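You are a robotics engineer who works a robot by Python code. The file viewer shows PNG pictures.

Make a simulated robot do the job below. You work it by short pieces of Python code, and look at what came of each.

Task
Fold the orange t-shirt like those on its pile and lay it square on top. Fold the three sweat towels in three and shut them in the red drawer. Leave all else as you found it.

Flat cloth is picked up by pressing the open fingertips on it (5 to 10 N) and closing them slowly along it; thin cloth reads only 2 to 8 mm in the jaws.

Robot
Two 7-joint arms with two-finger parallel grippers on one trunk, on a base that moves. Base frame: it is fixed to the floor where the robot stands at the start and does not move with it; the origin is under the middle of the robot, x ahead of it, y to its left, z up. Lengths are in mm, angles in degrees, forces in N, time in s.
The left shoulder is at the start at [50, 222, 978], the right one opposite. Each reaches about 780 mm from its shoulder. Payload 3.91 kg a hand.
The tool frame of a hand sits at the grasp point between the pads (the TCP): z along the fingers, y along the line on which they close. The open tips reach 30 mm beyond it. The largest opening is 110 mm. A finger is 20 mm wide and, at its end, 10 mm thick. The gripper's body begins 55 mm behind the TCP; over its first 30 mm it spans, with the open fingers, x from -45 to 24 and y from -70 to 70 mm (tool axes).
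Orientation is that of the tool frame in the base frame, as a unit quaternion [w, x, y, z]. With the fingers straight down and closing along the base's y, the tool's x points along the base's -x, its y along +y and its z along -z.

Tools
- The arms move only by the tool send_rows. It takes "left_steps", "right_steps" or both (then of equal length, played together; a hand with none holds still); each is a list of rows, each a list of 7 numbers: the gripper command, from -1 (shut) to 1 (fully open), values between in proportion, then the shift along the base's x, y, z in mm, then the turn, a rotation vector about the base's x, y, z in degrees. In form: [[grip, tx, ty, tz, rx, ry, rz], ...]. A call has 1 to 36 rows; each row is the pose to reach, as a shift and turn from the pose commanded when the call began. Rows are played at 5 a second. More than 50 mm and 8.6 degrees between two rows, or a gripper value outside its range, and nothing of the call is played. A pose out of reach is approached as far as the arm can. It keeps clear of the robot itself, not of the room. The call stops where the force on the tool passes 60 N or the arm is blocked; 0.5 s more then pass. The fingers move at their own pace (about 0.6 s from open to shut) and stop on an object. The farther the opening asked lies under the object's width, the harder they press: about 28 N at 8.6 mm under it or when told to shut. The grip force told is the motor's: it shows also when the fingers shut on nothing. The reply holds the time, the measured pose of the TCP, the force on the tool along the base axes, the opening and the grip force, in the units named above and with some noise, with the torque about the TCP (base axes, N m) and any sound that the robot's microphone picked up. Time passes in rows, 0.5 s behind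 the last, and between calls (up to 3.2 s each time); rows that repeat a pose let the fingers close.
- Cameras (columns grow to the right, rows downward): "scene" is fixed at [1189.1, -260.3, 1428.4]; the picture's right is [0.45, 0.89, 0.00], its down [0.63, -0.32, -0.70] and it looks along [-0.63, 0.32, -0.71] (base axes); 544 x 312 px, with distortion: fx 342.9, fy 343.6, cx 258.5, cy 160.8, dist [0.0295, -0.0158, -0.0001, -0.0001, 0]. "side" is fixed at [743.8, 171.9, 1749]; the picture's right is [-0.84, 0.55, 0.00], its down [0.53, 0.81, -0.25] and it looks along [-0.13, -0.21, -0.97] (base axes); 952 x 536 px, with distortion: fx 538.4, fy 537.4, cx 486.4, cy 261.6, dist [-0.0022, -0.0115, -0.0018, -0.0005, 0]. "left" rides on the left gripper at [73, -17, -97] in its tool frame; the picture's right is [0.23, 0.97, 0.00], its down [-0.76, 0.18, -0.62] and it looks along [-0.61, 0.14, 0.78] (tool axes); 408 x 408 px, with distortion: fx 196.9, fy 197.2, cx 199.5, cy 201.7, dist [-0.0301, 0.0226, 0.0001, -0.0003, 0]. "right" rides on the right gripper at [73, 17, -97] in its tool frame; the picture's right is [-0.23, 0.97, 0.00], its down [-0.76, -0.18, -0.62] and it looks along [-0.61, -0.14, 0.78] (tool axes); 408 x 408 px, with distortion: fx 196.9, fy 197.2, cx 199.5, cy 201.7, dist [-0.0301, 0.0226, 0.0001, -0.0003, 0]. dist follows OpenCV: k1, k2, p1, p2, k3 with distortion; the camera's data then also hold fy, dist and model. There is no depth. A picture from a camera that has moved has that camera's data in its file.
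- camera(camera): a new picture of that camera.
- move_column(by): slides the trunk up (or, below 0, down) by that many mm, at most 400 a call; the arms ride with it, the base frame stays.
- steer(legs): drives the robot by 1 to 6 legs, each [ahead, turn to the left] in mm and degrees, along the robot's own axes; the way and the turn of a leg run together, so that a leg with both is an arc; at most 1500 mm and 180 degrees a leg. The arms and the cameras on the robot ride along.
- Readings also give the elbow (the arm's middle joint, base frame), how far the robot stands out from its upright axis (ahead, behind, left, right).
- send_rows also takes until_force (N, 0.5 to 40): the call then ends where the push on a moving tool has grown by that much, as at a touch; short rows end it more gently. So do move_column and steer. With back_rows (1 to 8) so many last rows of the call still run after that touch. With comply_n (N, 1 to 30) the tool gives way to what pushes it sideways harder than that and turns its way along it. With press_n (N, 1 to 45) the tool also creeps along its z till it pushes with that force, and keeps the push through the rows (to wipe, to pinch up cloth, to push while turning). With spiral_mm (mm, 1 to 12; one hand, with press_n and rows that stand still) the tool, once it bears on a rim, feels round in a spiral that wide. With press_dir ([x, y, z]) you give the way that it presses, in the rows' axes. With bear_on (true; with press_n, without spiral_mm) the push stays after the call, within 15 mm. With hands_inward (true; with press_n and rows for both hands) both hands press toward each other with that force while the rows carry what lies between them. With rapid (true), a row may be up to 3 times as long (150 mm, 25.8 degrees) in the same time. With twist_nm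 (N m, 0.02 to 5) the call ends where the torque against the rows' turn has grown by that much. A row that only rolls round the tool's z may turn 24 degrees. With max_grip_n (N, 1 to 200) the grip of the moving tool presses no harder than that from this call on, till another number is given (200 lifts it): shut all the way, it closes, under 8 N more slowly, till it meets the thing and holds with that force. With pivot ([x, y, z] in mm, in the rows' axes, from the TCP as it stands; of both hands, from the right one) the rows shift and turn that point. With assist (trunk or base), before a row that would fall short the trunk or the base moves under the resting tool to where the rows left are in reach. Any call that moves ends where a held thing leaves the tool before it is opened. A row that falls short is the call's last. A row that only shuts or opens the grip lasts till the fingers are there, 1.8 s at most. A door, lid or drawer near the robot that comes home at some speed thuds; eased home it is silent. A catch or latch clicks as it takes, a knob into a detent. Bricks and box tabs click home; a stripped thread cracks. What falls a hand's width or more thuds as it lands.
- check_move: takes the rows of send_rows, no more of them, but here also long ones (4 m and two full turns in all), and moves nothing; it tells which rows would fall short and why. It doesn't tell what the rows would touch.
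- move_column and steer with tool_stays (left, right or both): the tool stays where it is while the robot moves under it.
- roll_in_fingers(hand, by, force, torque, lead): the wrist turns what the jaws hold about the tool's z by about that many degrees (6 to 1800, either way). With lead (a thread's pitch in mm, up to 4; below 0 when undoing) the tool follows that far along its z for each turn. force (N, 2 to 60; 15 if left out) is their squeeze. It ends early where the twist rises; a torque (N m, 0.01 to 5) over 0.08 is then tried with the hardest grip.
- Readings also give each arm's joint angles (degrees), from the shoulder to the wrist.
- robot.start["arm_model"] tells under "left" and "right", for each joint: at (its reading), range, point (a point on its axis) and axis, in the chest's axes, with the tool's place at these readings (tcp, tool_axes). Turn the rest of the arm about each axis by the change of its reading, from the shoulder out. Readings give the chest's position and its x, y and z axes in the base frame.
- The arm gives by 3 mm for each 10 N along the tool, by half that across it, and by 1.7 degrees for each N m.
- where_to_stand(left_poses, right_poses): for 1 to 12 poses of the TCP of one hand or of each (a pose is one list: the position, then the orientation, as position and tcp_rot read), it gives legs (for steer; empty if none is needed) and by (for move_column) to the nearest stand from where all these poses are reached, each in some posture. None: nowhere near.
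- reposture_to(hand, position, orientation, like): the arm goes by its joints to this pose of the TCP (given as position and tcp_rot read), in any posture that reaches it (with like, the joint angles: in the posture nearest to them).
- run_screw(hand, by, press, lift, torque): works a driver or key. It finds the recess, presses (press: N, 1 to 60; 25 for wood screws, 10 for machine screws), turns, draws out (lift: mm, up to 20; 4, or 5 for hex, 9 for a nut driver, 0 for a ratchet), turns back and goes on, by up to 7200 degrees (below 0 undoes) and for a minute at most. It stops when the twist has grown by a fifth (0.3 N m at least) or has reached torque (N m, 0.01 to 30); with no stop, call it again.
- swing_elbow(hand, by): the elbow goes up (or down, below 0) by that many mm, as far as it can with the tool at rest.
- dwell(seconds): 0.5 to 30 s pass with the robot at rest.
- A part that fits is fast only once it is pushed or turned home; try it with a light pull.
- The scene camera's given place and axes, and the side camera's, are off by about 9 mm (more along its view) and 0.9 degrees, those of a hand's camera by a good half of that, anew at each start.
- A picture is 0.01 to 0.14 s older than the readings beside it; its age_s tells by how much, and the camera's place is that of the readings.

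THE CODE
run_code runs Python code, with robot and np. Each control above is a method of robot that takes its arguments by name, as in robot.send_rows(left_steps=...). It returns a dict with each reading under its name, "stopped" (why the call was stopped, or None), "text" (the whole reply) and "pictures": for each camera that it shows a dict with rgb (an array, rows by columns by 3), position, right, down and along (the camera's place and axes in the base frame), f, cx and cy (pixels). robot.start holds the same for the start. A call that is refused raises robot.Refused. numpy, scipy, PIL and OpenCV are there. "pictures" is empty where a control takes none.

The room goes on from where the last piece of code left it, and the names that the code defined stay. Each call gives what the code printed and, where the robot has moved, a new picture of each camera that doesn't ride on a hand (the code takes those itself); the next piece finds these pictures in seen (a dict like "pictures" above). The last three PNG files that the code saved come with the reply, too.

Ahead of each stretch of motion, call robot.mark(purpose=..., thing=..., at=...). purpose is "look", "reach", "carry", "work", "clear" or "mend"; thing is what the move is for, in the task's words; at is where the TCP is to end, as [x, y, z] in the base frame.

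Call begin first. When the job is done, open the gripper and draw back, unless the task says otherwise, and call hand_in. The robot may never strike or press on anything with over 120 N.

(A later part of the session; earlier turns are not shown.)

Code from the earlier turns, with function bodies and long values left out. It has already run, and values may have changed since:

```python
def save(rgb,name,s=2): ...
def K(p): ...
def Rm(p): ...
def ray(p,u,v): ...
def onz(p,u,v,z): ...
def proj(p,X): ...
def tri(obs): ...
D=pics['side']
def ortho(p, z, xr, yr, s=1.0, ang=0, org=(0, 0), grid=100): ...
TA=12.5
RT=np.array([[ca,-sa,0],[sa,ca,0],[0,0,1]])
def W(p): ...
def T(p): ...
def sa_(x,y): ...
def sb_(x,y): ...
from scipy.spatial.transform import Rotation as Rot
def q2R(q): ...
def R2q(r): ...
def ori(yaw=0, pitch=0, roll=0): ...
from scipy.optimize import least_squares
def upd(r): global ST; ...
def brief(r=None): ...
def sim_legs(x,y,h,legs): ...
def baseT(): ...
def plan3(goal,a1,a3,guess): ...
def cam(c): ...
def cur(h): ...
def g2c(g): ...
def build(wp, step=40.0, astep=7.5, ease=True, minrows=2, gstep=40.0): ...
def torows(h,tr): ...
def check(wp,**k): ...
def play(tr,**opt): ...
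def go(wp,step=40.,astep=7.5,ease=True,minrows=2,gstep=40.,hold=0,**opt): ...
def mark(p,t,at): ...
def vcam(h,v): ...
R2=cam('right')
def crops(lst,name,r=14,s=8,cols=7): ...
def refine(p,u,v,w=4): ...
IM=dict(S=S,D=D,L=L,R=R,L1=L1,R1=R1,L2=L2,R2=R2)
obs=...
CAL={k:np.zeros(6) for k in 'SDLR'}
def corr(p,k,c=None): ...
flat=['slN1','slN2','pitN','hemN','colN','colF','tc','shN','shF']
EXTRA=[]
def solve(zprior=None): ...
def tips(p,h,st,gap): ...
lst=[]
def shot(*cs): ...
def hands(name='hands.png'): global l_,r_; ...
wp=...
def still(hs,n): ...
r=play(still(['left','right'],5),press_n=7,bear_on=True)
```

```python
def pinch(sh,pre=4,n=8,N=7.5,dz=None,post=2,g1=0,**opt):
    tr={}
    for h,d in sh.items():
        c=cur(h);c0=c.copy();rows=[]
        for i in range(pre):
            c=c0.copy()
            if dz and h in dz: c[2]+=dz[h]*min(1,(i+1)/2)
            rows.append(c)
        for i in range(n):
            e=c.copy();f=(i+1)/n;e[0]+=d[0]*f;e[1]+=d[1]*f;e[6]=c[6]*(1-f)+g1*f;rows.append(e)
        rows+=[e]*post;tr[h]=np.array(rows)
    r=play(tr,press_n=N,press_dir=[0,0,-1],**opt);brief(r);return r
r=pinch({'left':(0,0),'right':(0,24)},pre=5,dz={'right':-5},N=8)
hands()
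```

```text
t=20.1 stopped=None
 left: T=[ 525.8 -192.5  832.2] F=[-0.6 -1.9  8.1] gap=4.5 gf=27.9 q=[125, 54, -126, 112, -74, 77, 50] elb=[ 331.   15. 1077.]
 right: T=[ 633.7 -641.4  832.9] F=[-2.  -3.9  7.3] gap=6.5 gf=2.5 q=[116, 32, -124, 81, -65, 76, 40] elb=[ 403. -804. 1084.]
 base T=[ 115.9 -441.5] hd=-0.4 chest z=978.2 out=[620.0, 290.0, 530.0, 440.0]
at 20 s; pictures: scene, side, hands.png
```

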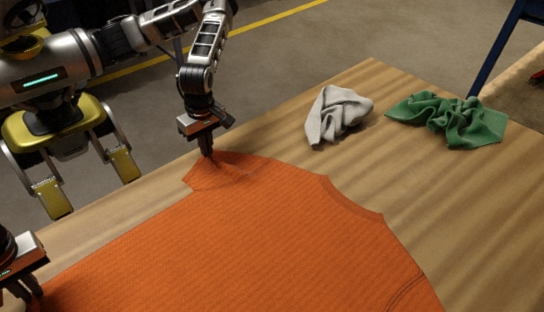

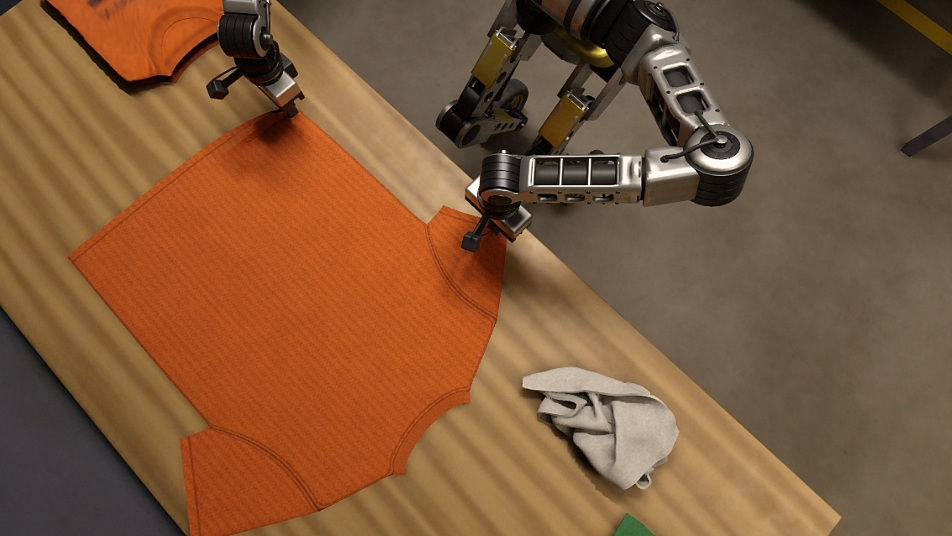

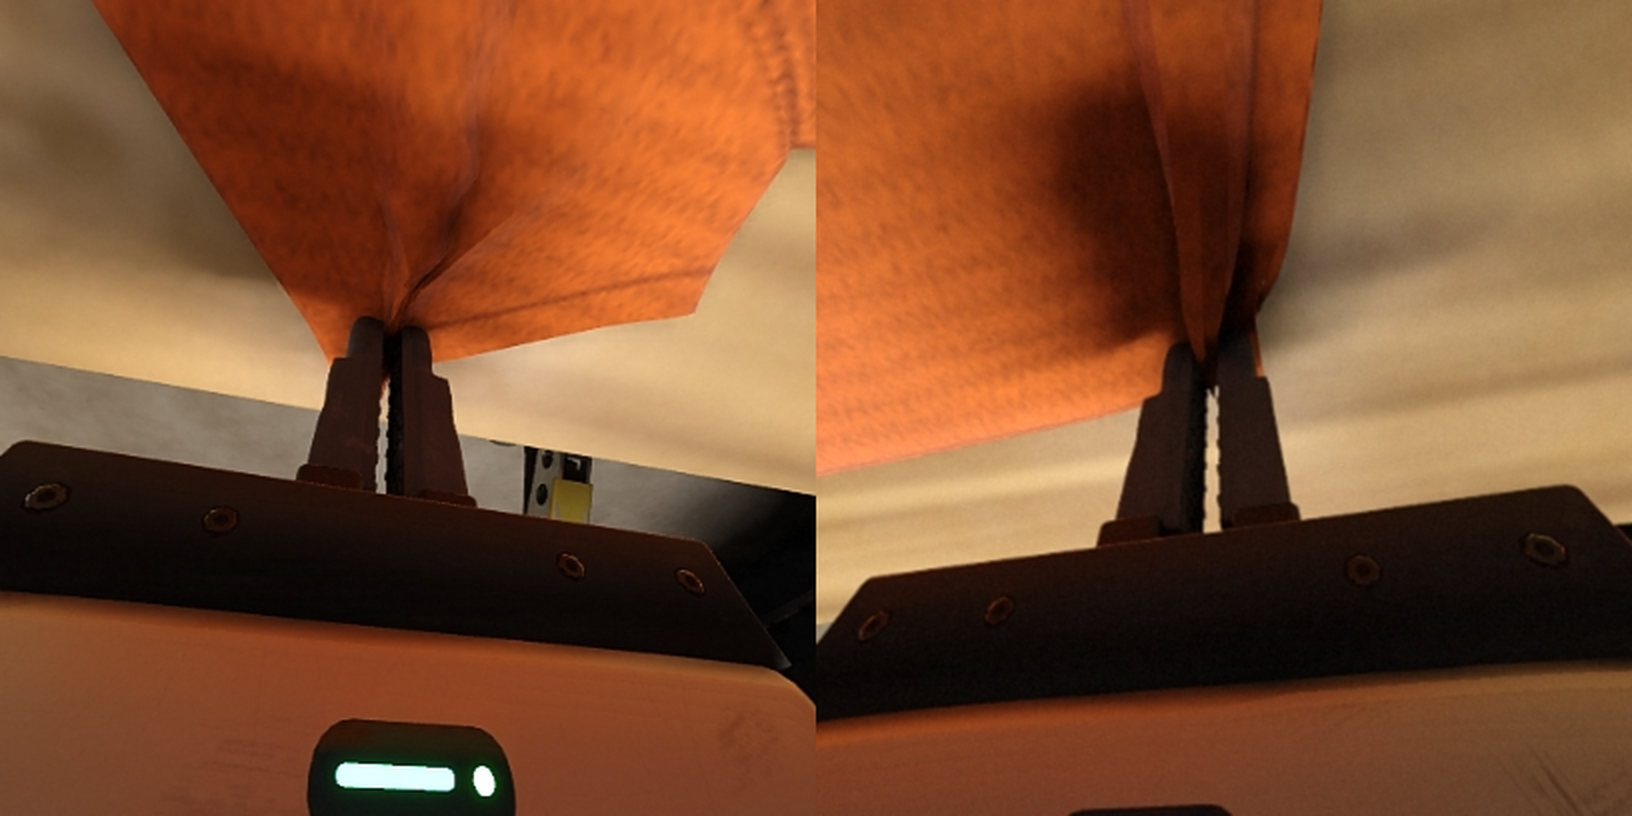

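```python
brief()
s=solve(803.5)
ZT=802.
def top(p,xr=(400,1300),yr=(-950,150),z=805,s=1.2,grid=50): return ortho(p,z,xr,yr,s,TA,grid=grid)
wp={'left':[[505,-192,848],[354,-192,868]],'right':[[613,-643,848],[459,-643,858]]}
check(wp,step=22)
mark('work','orange t-shirt',[354,-192,868])
r=go(wp,step=22)
hands();d_=shot('side');save(top(d_,xr=(300,1200)),'top.png',1)
```

```text
t=20.1 stopped=None
 left: T=[ 525.8 -192.5  832.2] F=[-0.6 -1.9  8.1] gap=4.5 gf=27.9 q=[125, 54, -126, 112, -74, 77, 50] elb=[ 331.   15. 1077.]
 right: T=[ 633.7 -641.4  832.9] F=[-2.  -3.9  7.3] gap=6.5 gf=2.5 q=[116, 32, -124, 81, -65, 76, 40] elb=[ 403. -804. 1084.]
 base T=[ 115.9 -441.5] hd=-0.4 chest z=978.2 out=[620.0, 290.0, 530.0, 440.0]
S [0.6, 2.56, 3.56, -0.12, -0.79, -0.28]
D [-0.35, -2.02, 7.13, -0.07, -0.31, -0.19]
L [4.37, 1.14, -0.38, 0.08, -0.01, -0.02]
R [1.65, -3.66, 7.0, -0.19, 0.03, 0.15]
z 803.6907747021368 rms 0.5171633886550149 1.7505472664652062
slN1 [ 573.1 -310.   804.2]
slN2 [ 487.9 -174.5  803.7]
pitN [ 617.8 -291.1  803.5]
hemN [ 619.3 -704.   803.7]
colN [791.7  -1.7 803.7]
colF [945.6  -1.5 803.8]
tc [492.9 552.5 803.7]
shN [657.1 -61.  803.5]
shF [1078.9  -61.2  803.7]
ptF [ 749.2 -852.3  822.8]
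ptN [ 604.8 -848.8  831. ]
pcF [ 813.6 -892.3  830.5]
10 rows: left hand would fall short: row 9, 10 (row 9: joint 4 at its end (1 is at the shoulder); short by 10.0 mm and 0.0 degrees; the last pose is in reach with the trunk moved by -50.0 mm; with assist the robot looks for a place from which the rows are in reach)
t=22.5 stopped=None
 left: T=[ 374.2 -191.4  864.5] F=[ 1.3  0.1 -0.9] gap=4.5 gf=27.8 q=[141, 74, -123, 144, -68, 90, 66] elb=[ 242.   65. 1047.]
 right: T=[ 469.4 -641.9  853.3] F=[-0.2  0.   0.6] gap=3.7 gf=27.7 q=[130, 51, -123, 124, -70, 78, 62] elb=[ 321. -884. 1098.]
 base T=[ 115.9 -441.5] hd=-0.4 chest z=977.9 out=[460.0, 290.0, 570.0, 510.0]
at 23 s; pictures: scene, side, hands.png, top.png
```

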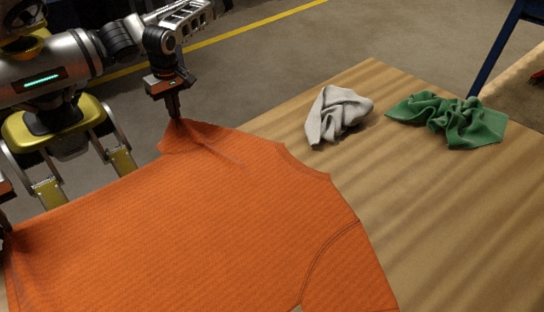

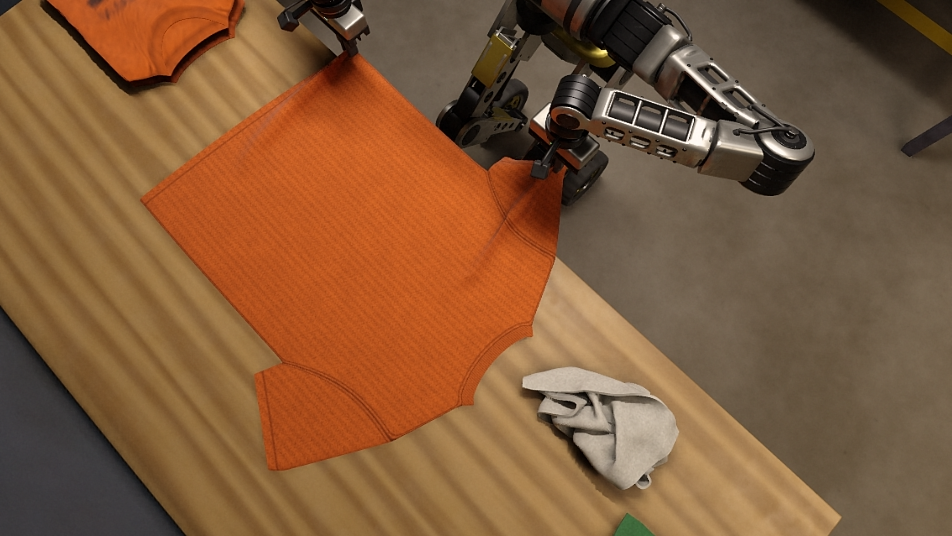

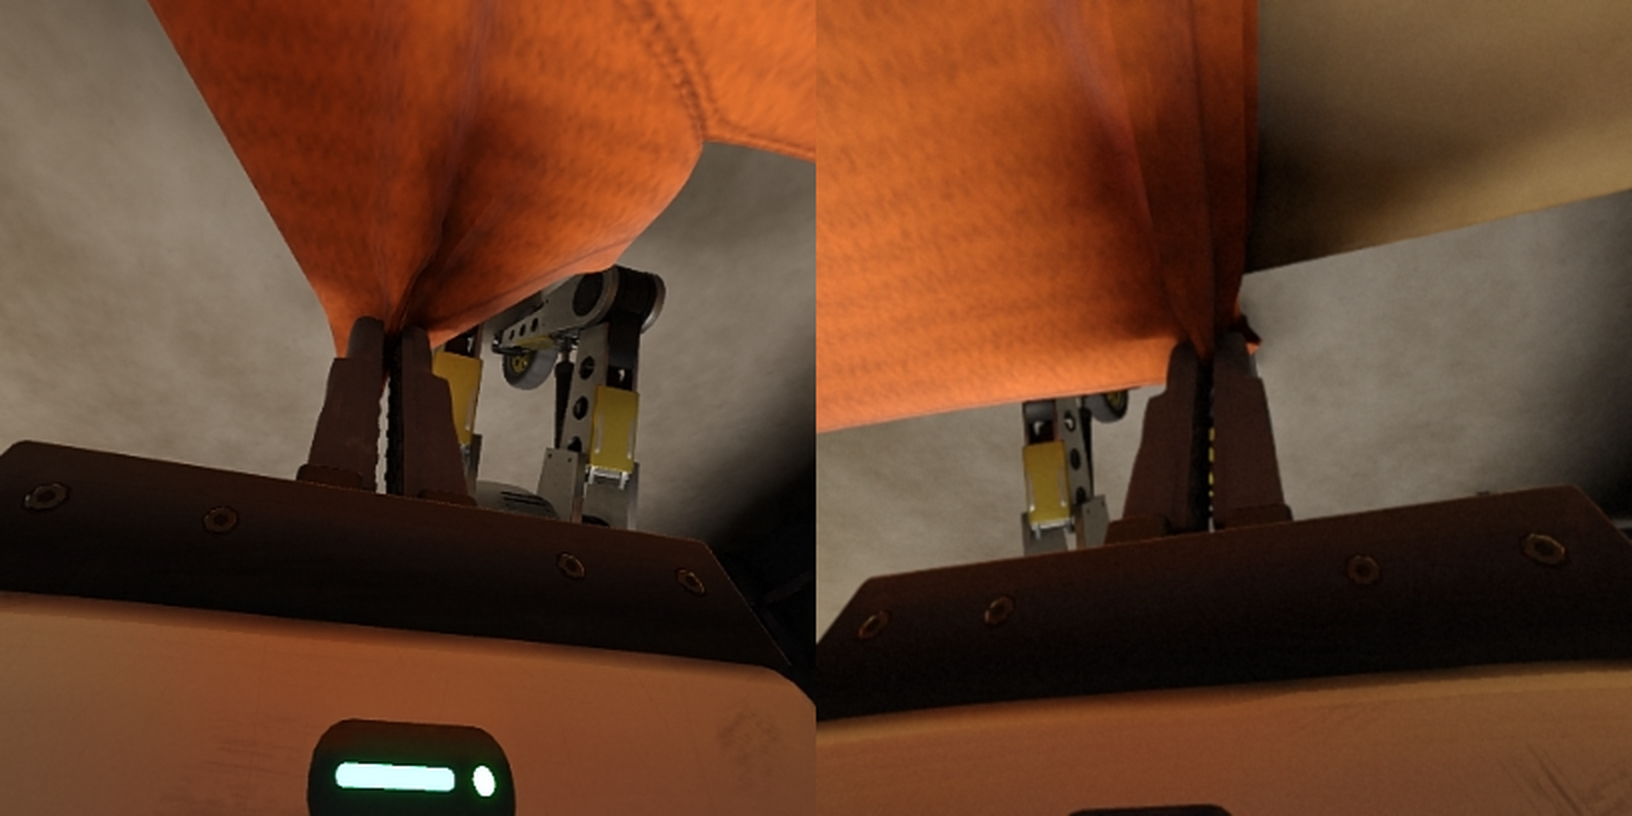

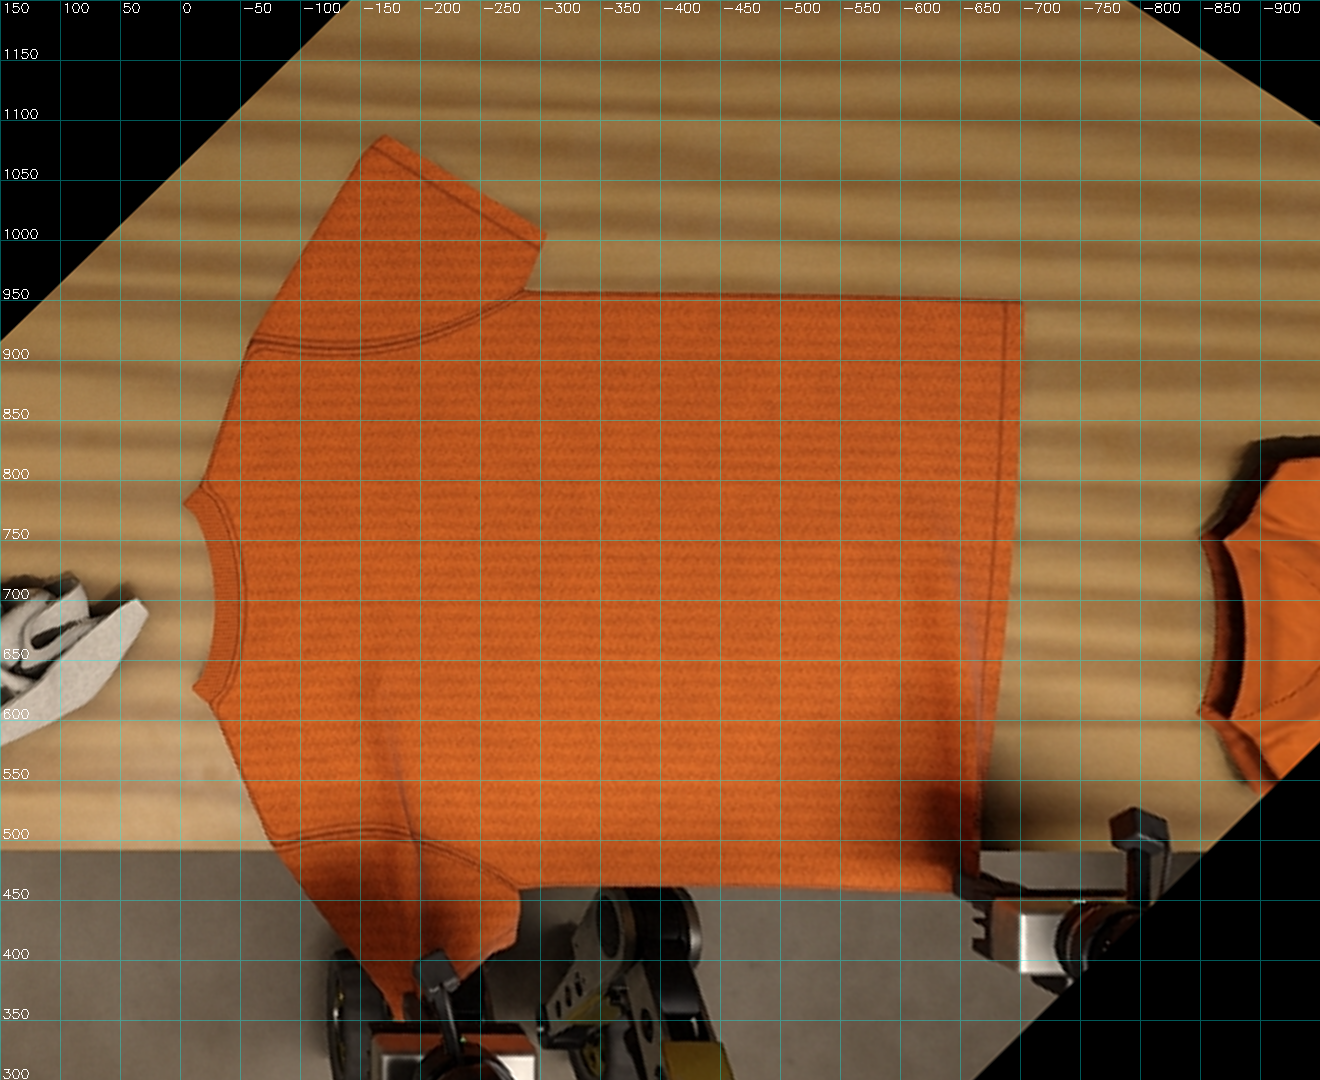

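```python
def tip(x,y,hgt,yaw,pitch=0,roll=0,gap=None):
    z=RT.T@ori(yaw,pitch,roll).as_matrix()[:,2]
    p=np.array([x,y,ZT+hgt])-30*z
    return [*p,yaw,pitch,roll,gap]
def ok(wp,**k):
    kk={a:b for a,b in k.items() if a in('step','astep','ease','minrows','gstep')}
    r=check(wp,**kk); return 'every row is in reach' in r['text']
def sgo(wp,**k):
    if ok(wp,**k): return go(wp,**k)
    print('NOT MOVED')
def arc(xf,r,rz,y,ths,yaw,pitches,sg=1):
    return [tip(xf-sg*r*np.cos(np.radians(t)),y,rz*np.sin(np.radians(t)),yaw,p) for t,p in zip(ths,pitches)]
wp={'left':arc(573.5,198,186,-192,[35,62,90],180,[-8,-16,-24]),'right':arc(564,92,82,-642,[35,62,90],-180,[-8,-16,-24])}
mark('work','orange t-shirt',wp['left'][-1])
r=sgo(wp,step=25)
hands();d_=shot('side');save(top(d_,xr=(300,1200)),'top.png',1)
```

```text
13 rows: every row is in reach
t=26.3 stopped=None
 left: T=[ 585.7 -191.5 1014.6] F=[-0.5 -1.3 -0.1] gap=4.4 gf=27.9 q=[134, 22, -140, 56, -34, 115, 19] elb=[ 383. -119. 1161.]
 right: T=[ 576.4 -642.4  911.3] F=[-0.7 -0.  -0.1] gap=3.7 gf=28.0 q=[118, 29, -118, 70, -49, 106, 36] elb=[ 406. -790. 1095.]
 base T=[ 115.9 -441.5] hd=-0.4 chest z=977.7 out=[600.0, 290.0, 390.0, 420.0]
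at 27 s; pictures: scene, side, hands.png, top.png
```

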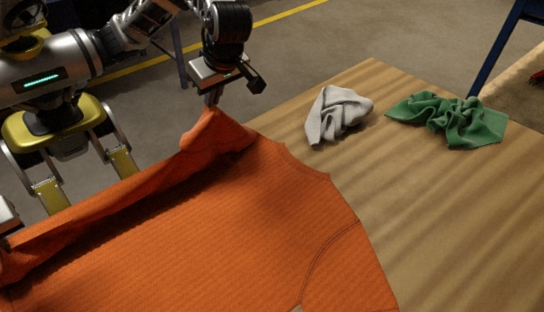

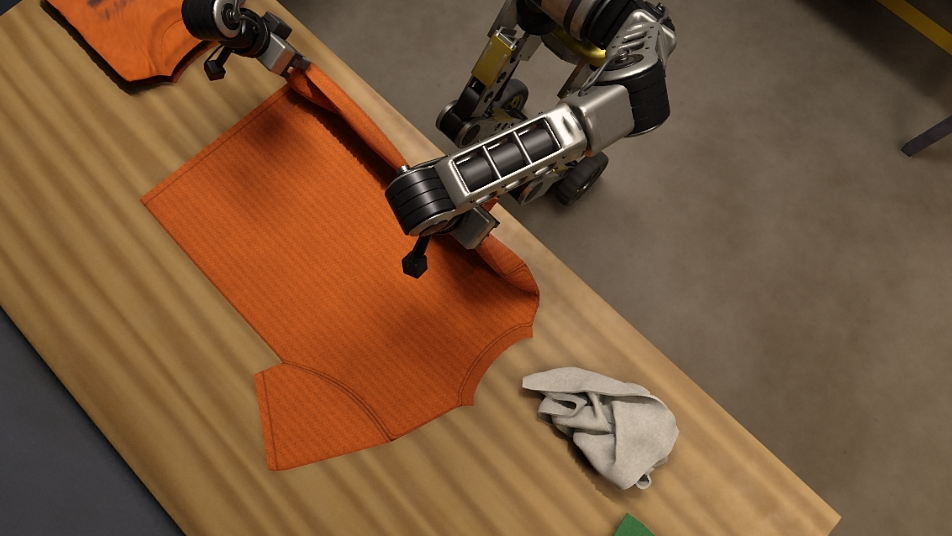

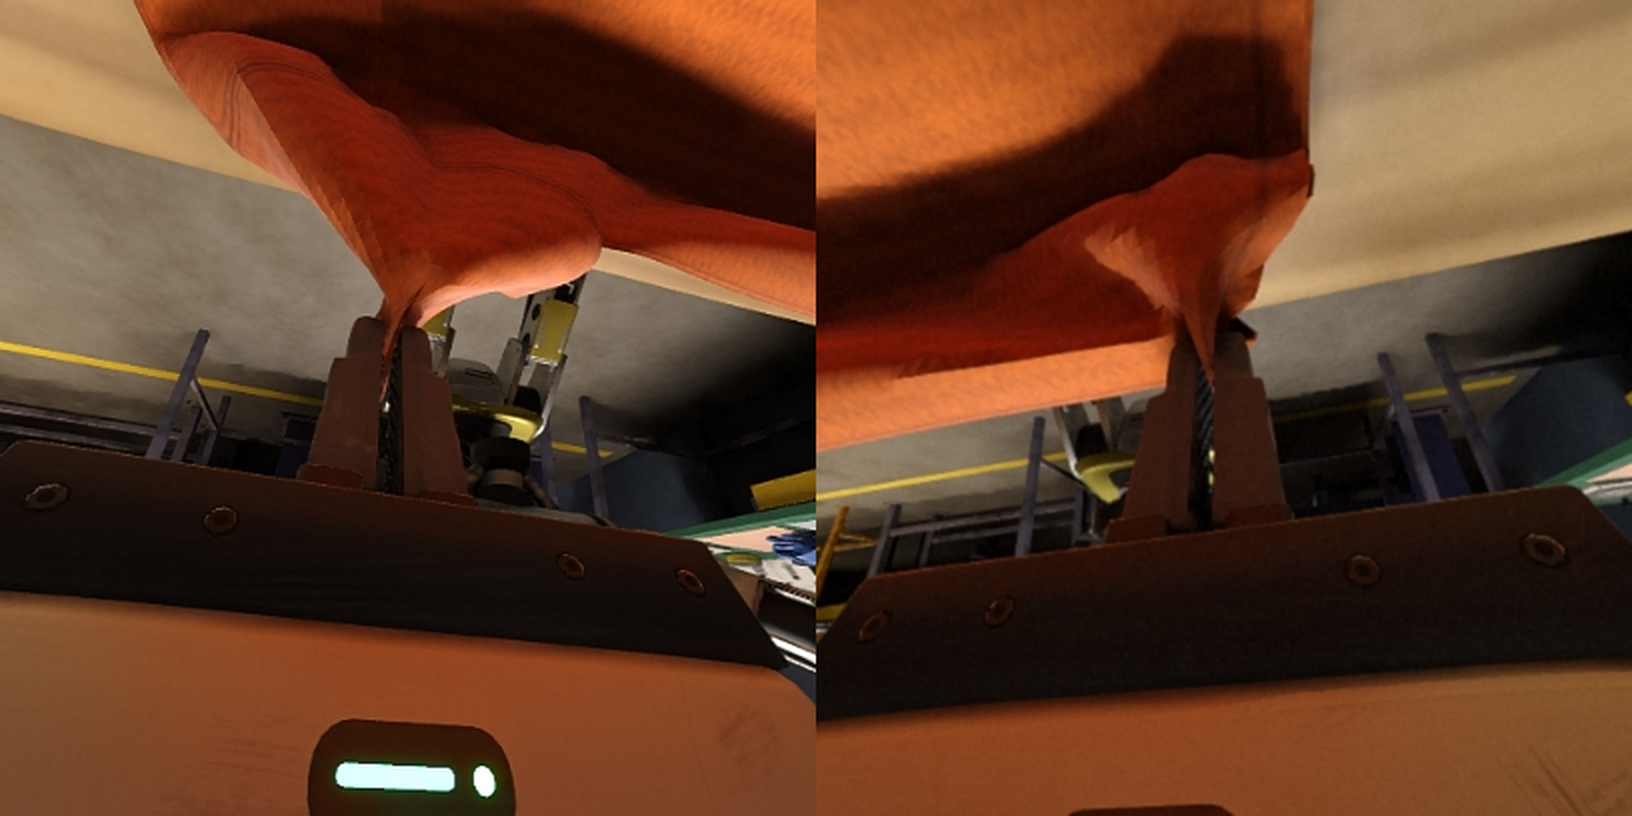

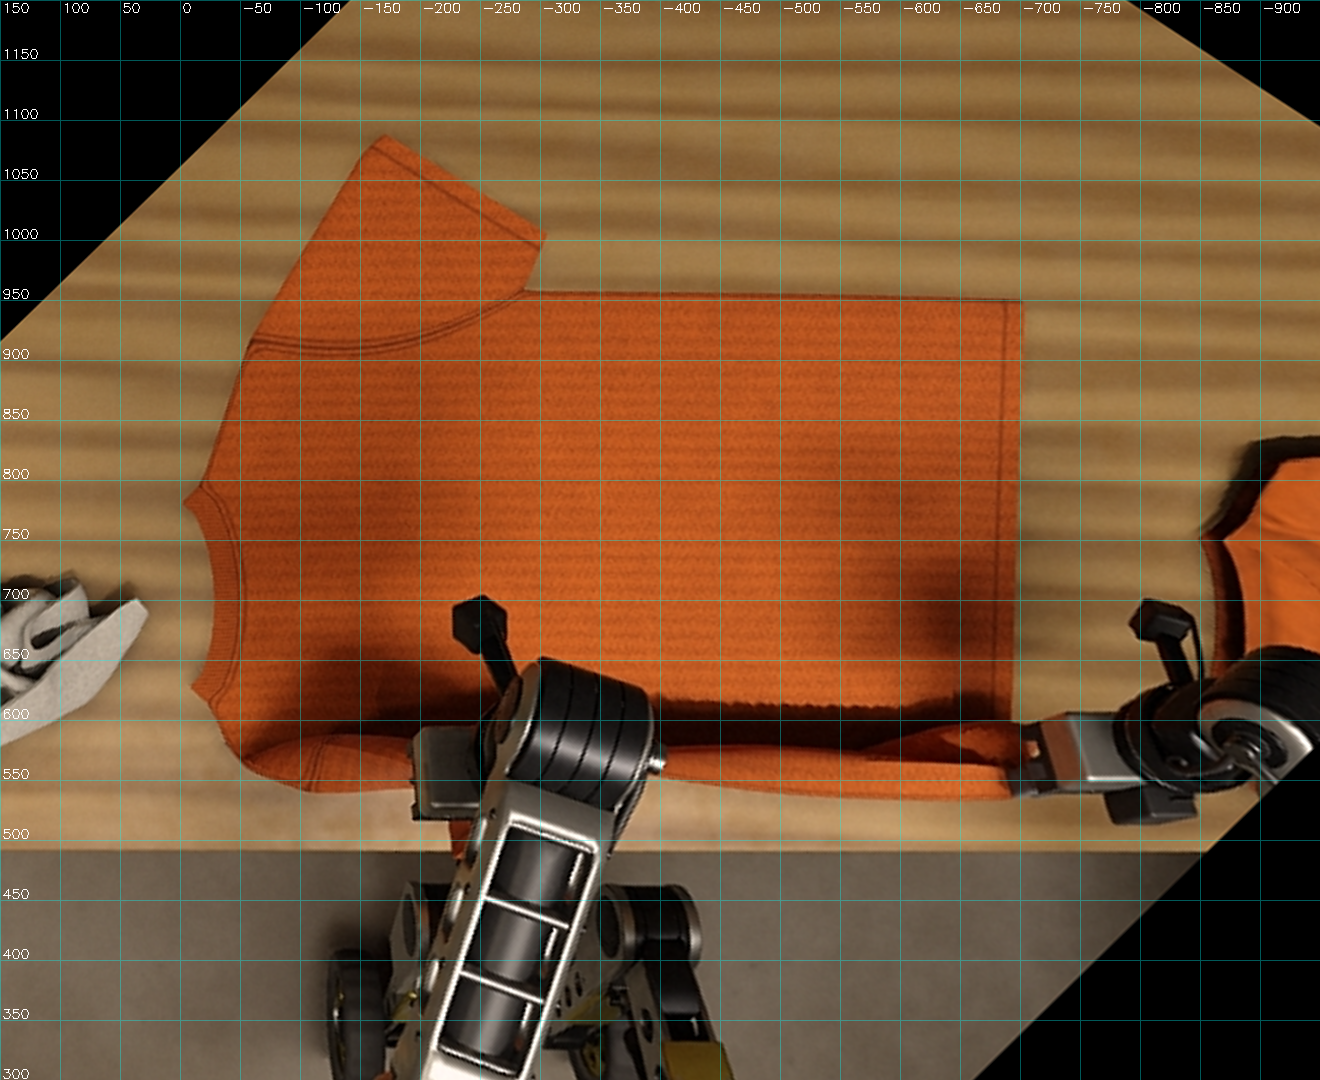

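```python
mark('work','orange t-shirt',cur('left'))
r=upd(robot.steer(legs=[[238,0.4]],tool_stays='both'));brief();print(r['text'][:300])
wp={'left':[tip(573.5+95,-192,155,180,-32),tip(573.5+165,-192,82,180,-38),tip(769,-192,14,180,-40)],
    'right':[tip(564+42,-642,70,-180,-32),tip(564+72,-642,40,-180,-38),tip(650,-642,12,-180,-40)]}
check(wp,step=22)
```

```text
t=32.2 stopped=None
 left: T=[ 587.3 -191.1 1014.5] F=[-0.4  0.2 -1.8] gap=4.5 gf=27.7 q=[170, 52, -140, 119, -27, 108, 50] elb=[ 457.    8. 1167.]
 right: T=[ 579.1 -641.5  911.3] F=[ 0.9 -0.2  0.6] gap=3.7 gf=27.8 q=[138, 57, -118, 133, -40, 94, 67] elb=[ 531. -901. 1104.]
 base T=[ 355.8 -434.4] hd=0.1 chest z=977.8 out=[370.0, 290.0, 520.0, 530.0]
t: 32.2
left_position: [614.7, -59.5, 1014.5]
left_tcp_rot: [0.02, 0.972, 0.109, -0.206]
left_force: [-0.4, 0.1, -1.8]
left_moment: [0.1, 0.04, 0.2]
left_finger_gap: 4.5
left_grip_force: 27.7
left_joint angles: [169.7, 51.6, -139.6, 118.7, -26.9, 107.6, 50.2]
left_elbow: [444.0, 107.0, 1167.0]
right
14 rows: every row is in reach
at 32 s; pictures: scene, side
```

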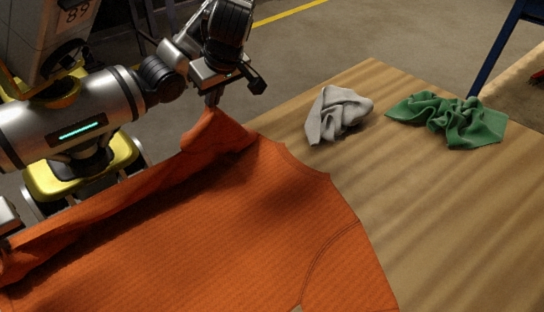

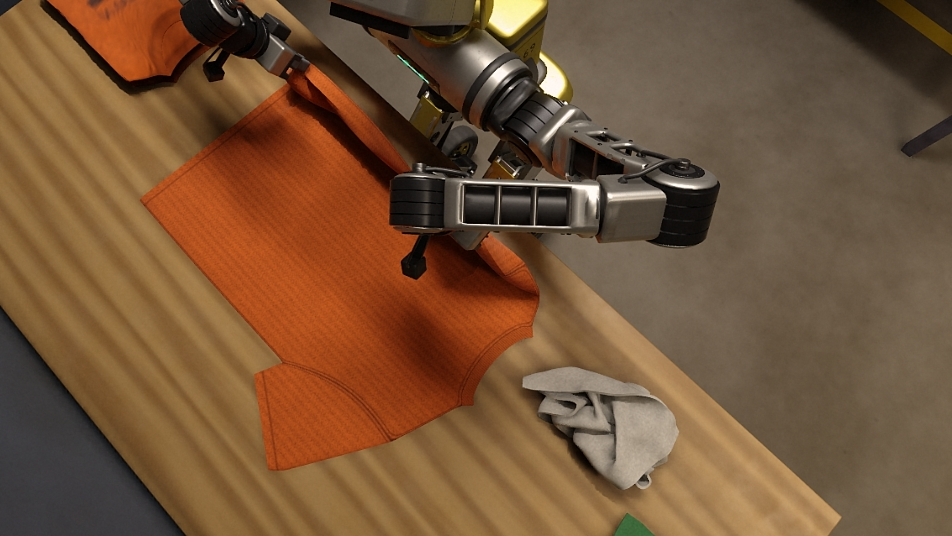

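```python
wp={'left':[tip(573.5+95,-192,155,180,-32),tip(573.5+160,-192,82,180,-38),tip(762,-192,18,180,-42)],
    'right':[tip(564+40,-642,70,-180,-32),tip(564+68,-642,42,-180,-38),tip(645,-642,16,-180,-42)]}
mark('work','orange t-shirt',wp['left'][-1])
r=sgo(wp,step=22)
hands();d_=shot('side');save(top(d_,xr=(400,1200)),'top.png',1)
```

```text
14 rows: every row is in reach
t=35.9 stopped=None
 left: T=[ 781.5 -192.7  842.2] F=[ 0.5 -1.2  4.3] gap=4.5 gf=27.5 q=[113, 30, -132, 70, -41, 108, 27] elb=[ 657.  -81. 1069.]
 right: T=[ 664.7 -642.3  840.6] F=[ 0.8 -0.9  4.5] gap=3.7 gf=27.8 q=[116, 43, -124, 106, -42, 98, 51] elb=[ 616. -854. 1069.]
 base T=[ 355.7 -434.4] hd=0.1 chest z=977.5 out=[610.0, 290.0, 430.0, 490.0]
at 36 s; pictures: scene, side, hands.png, top.png
```

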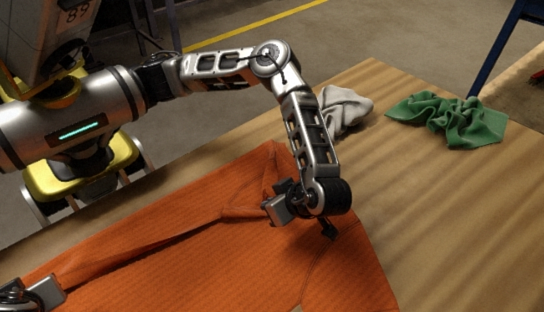

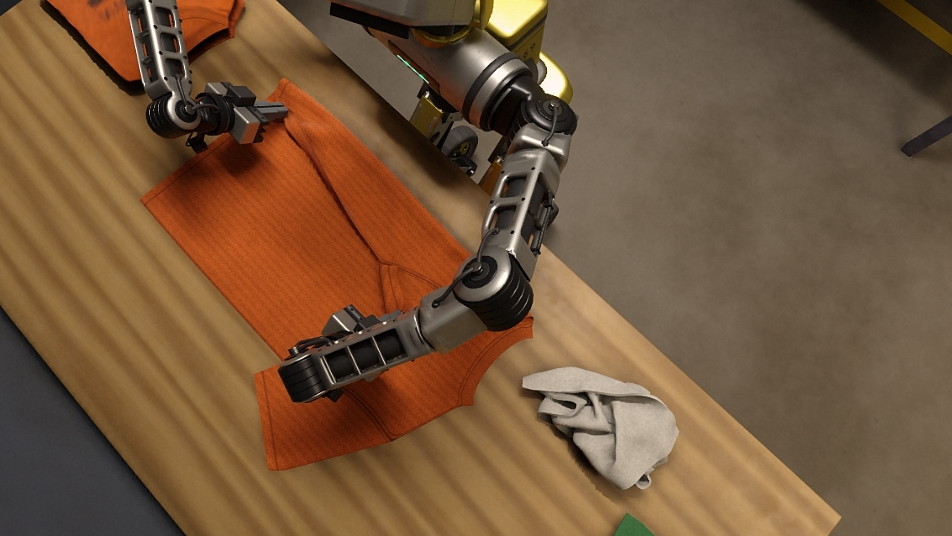

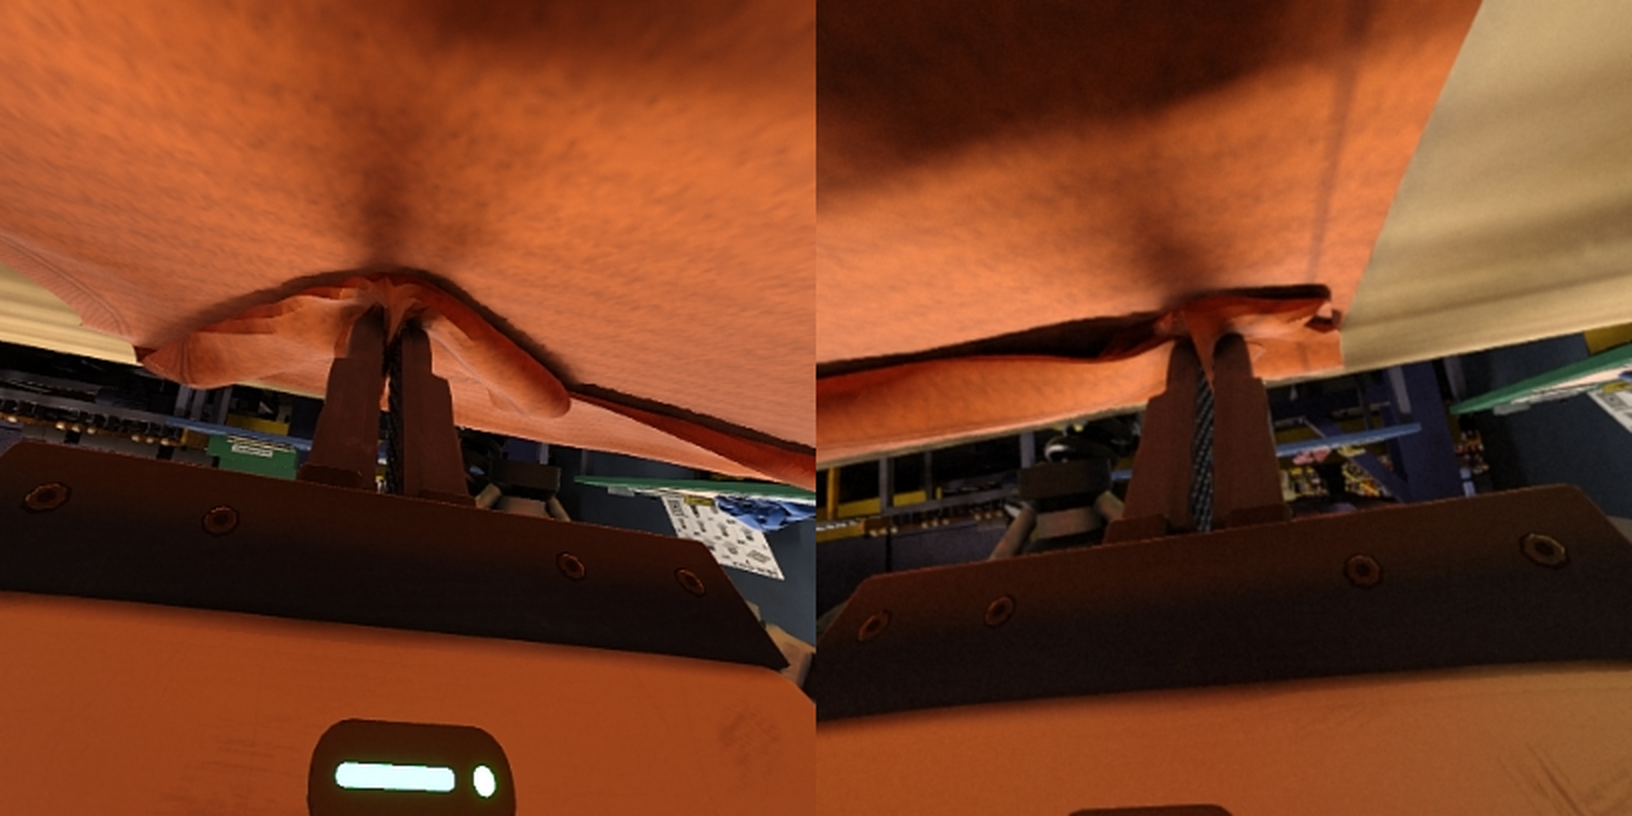

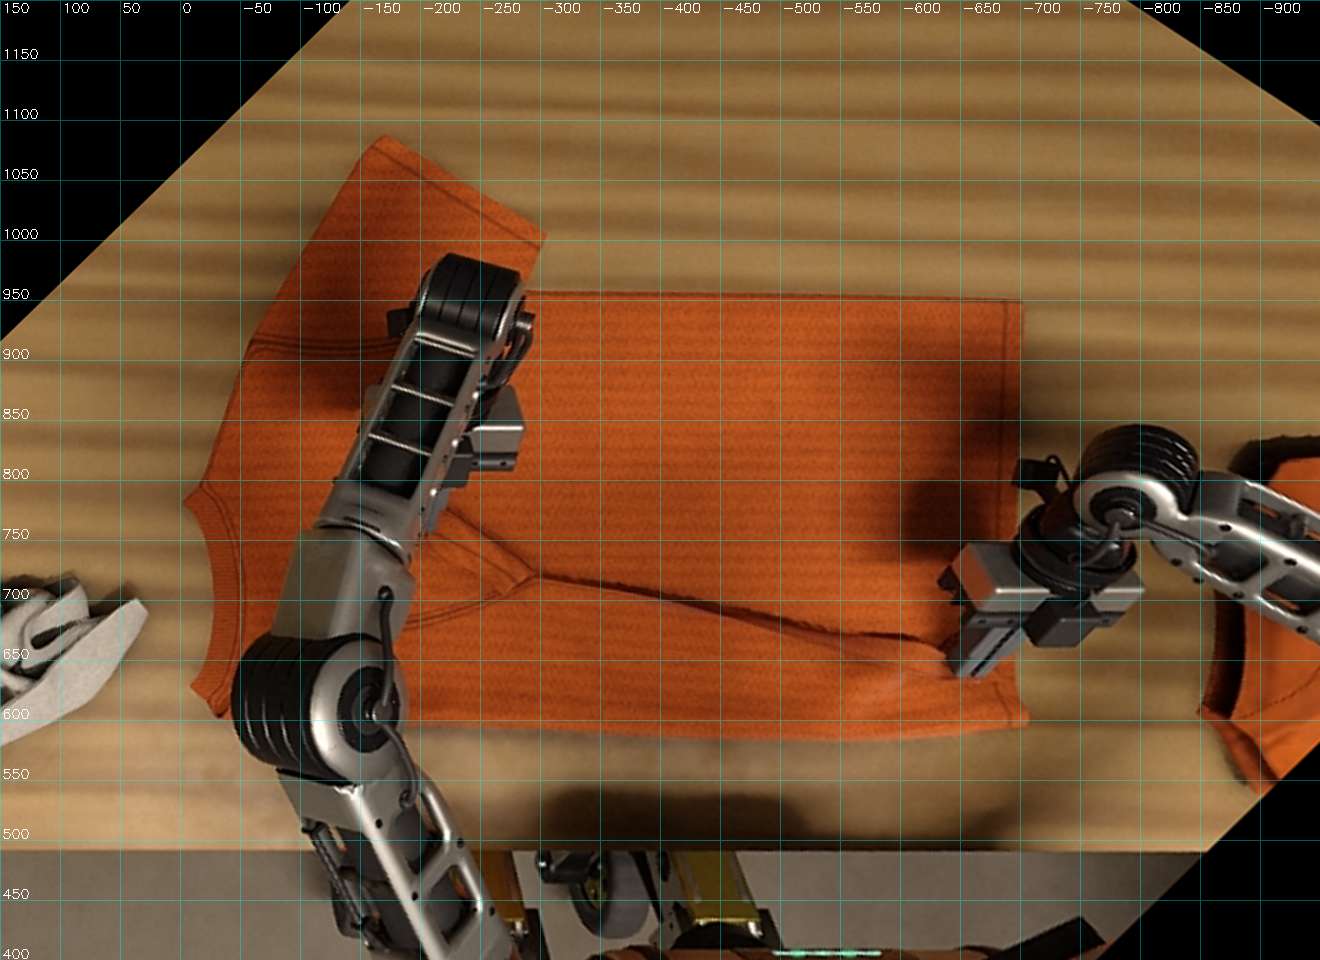

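```python
wp={'left':[tip(735,-192,62,180,-44),tip(690,-192,80,180,-46),tip(700,-192,42,180,-48)],
    'right':[tip(618,-642,42,-180,-44),tip(578,-642,52,-180,-46),tip(584,-642,32,-180,-48)]}
mark('work','orange t-shirt',wp['left'][-1])
r=sgo(wp,step=18)
hands();d_=shot('side');save(top(d_,xr=(400,1200)),'top.png',1)
```

```text
9 rows: every row is in reach
t=38.2 stopped=None
 left: T=[ 722.  -191.7  864.2] F=[-0.2 -1.5  1.6] gap=4.5 gf=27.8 q=[119, 37, -133, 86, -37, 109, 34] elb=[ 630.  -51. 1086.]
 right: T=[ 606.3 -642.   853.8] F=[ 0.1 -0.7  2.4] gap=3.7 gf=27.6 q=[119, 48, -125, 117, -37, 97, 56] elb=[ 597. -871. 1071.]
 base T=[ 355.7 -434.4] hd=0.1 chest z=977.4 out=[560.0, 290.0, 460.0, 500.0]
at 38 s; pictures: scene, side, hands.png, top.png
```

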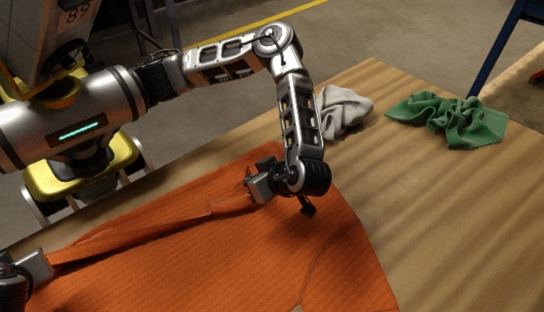

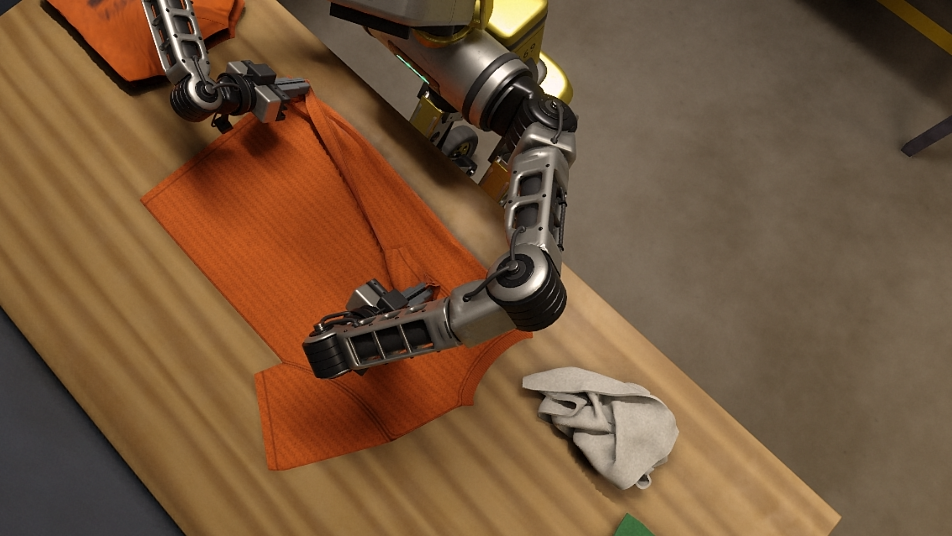

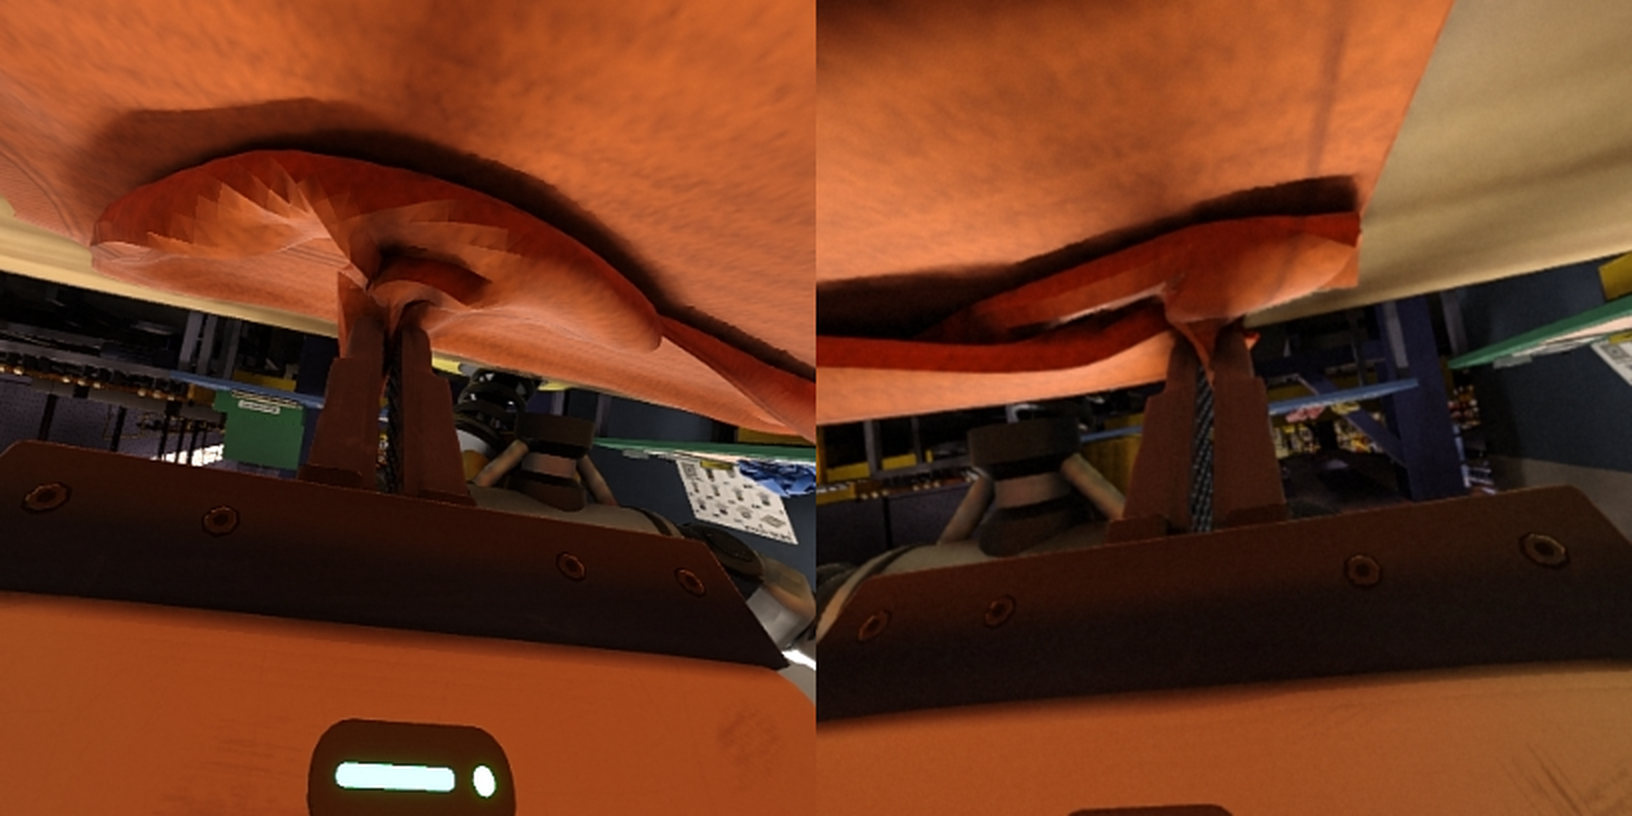

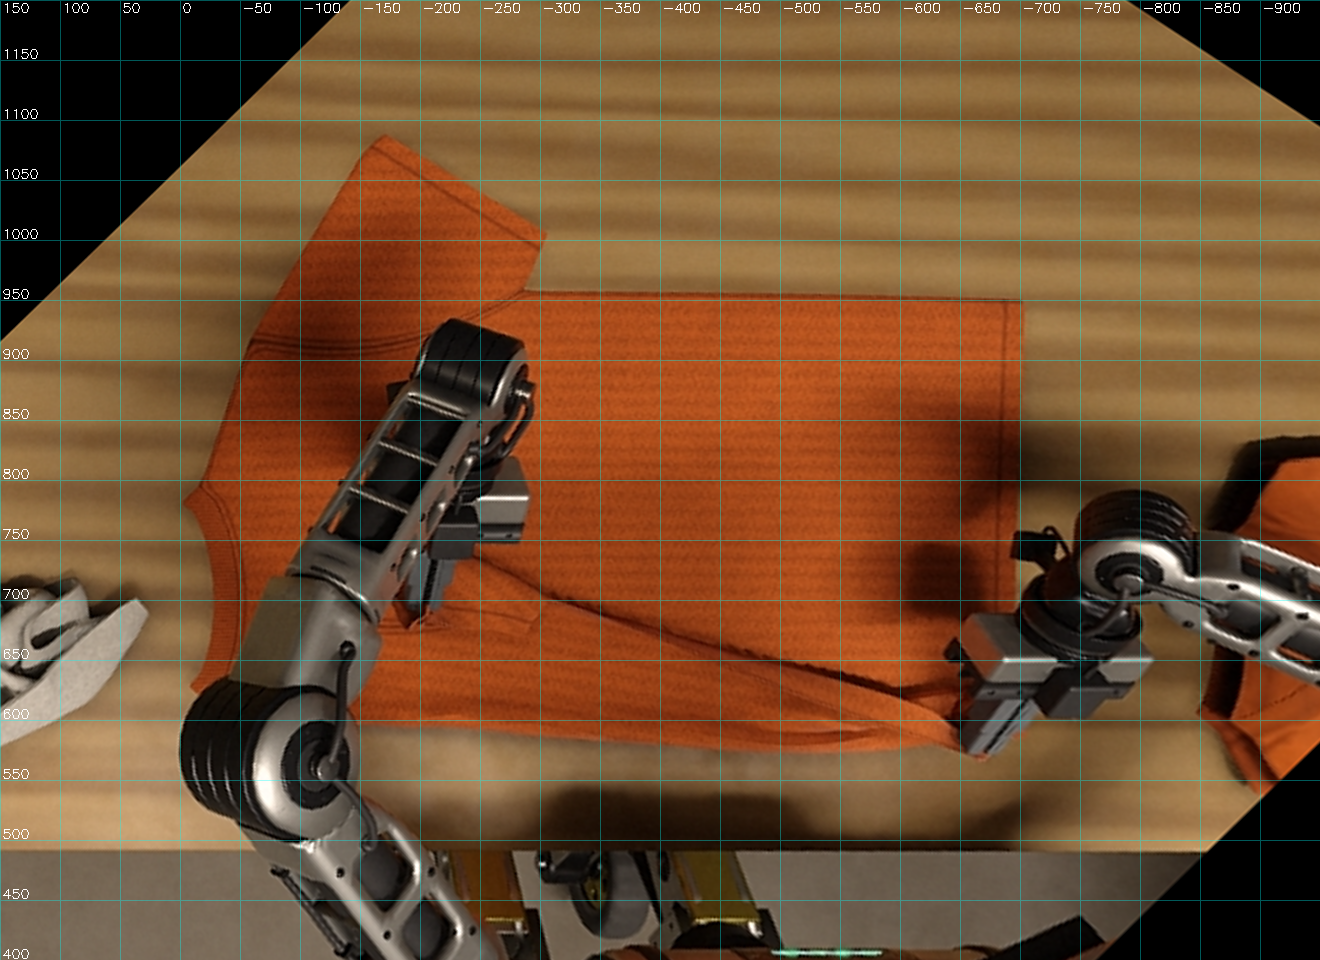

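```python
for uv in [((1358-816)/2,287/2),((1360-816)/2,212/2),((1300-816)/2,305/2)]: print([T(onz(r_,*uv,z)) for z in (805,815)])
s_=shot('scene')
save(np.vstack([top(s_,xr=(450,850),yr=(-800,50),s=1.6),top(d_,xr=(450,850),yr=(-800,50),s=1.6)]),'top.png',1)
```

```text
[array([ 538.3, -706.6,  805. ]), array([ 571.7, -698. ,  815. ])]
[array([ 608.4, -693.1,  805. ]), array([ 628.9, -686.9,  815. ])]
[array([ 528.5, -681. ,  805. ]), array([ 563.6, -677.1,  815. ])]
at 38 s; pictures: top.png
```

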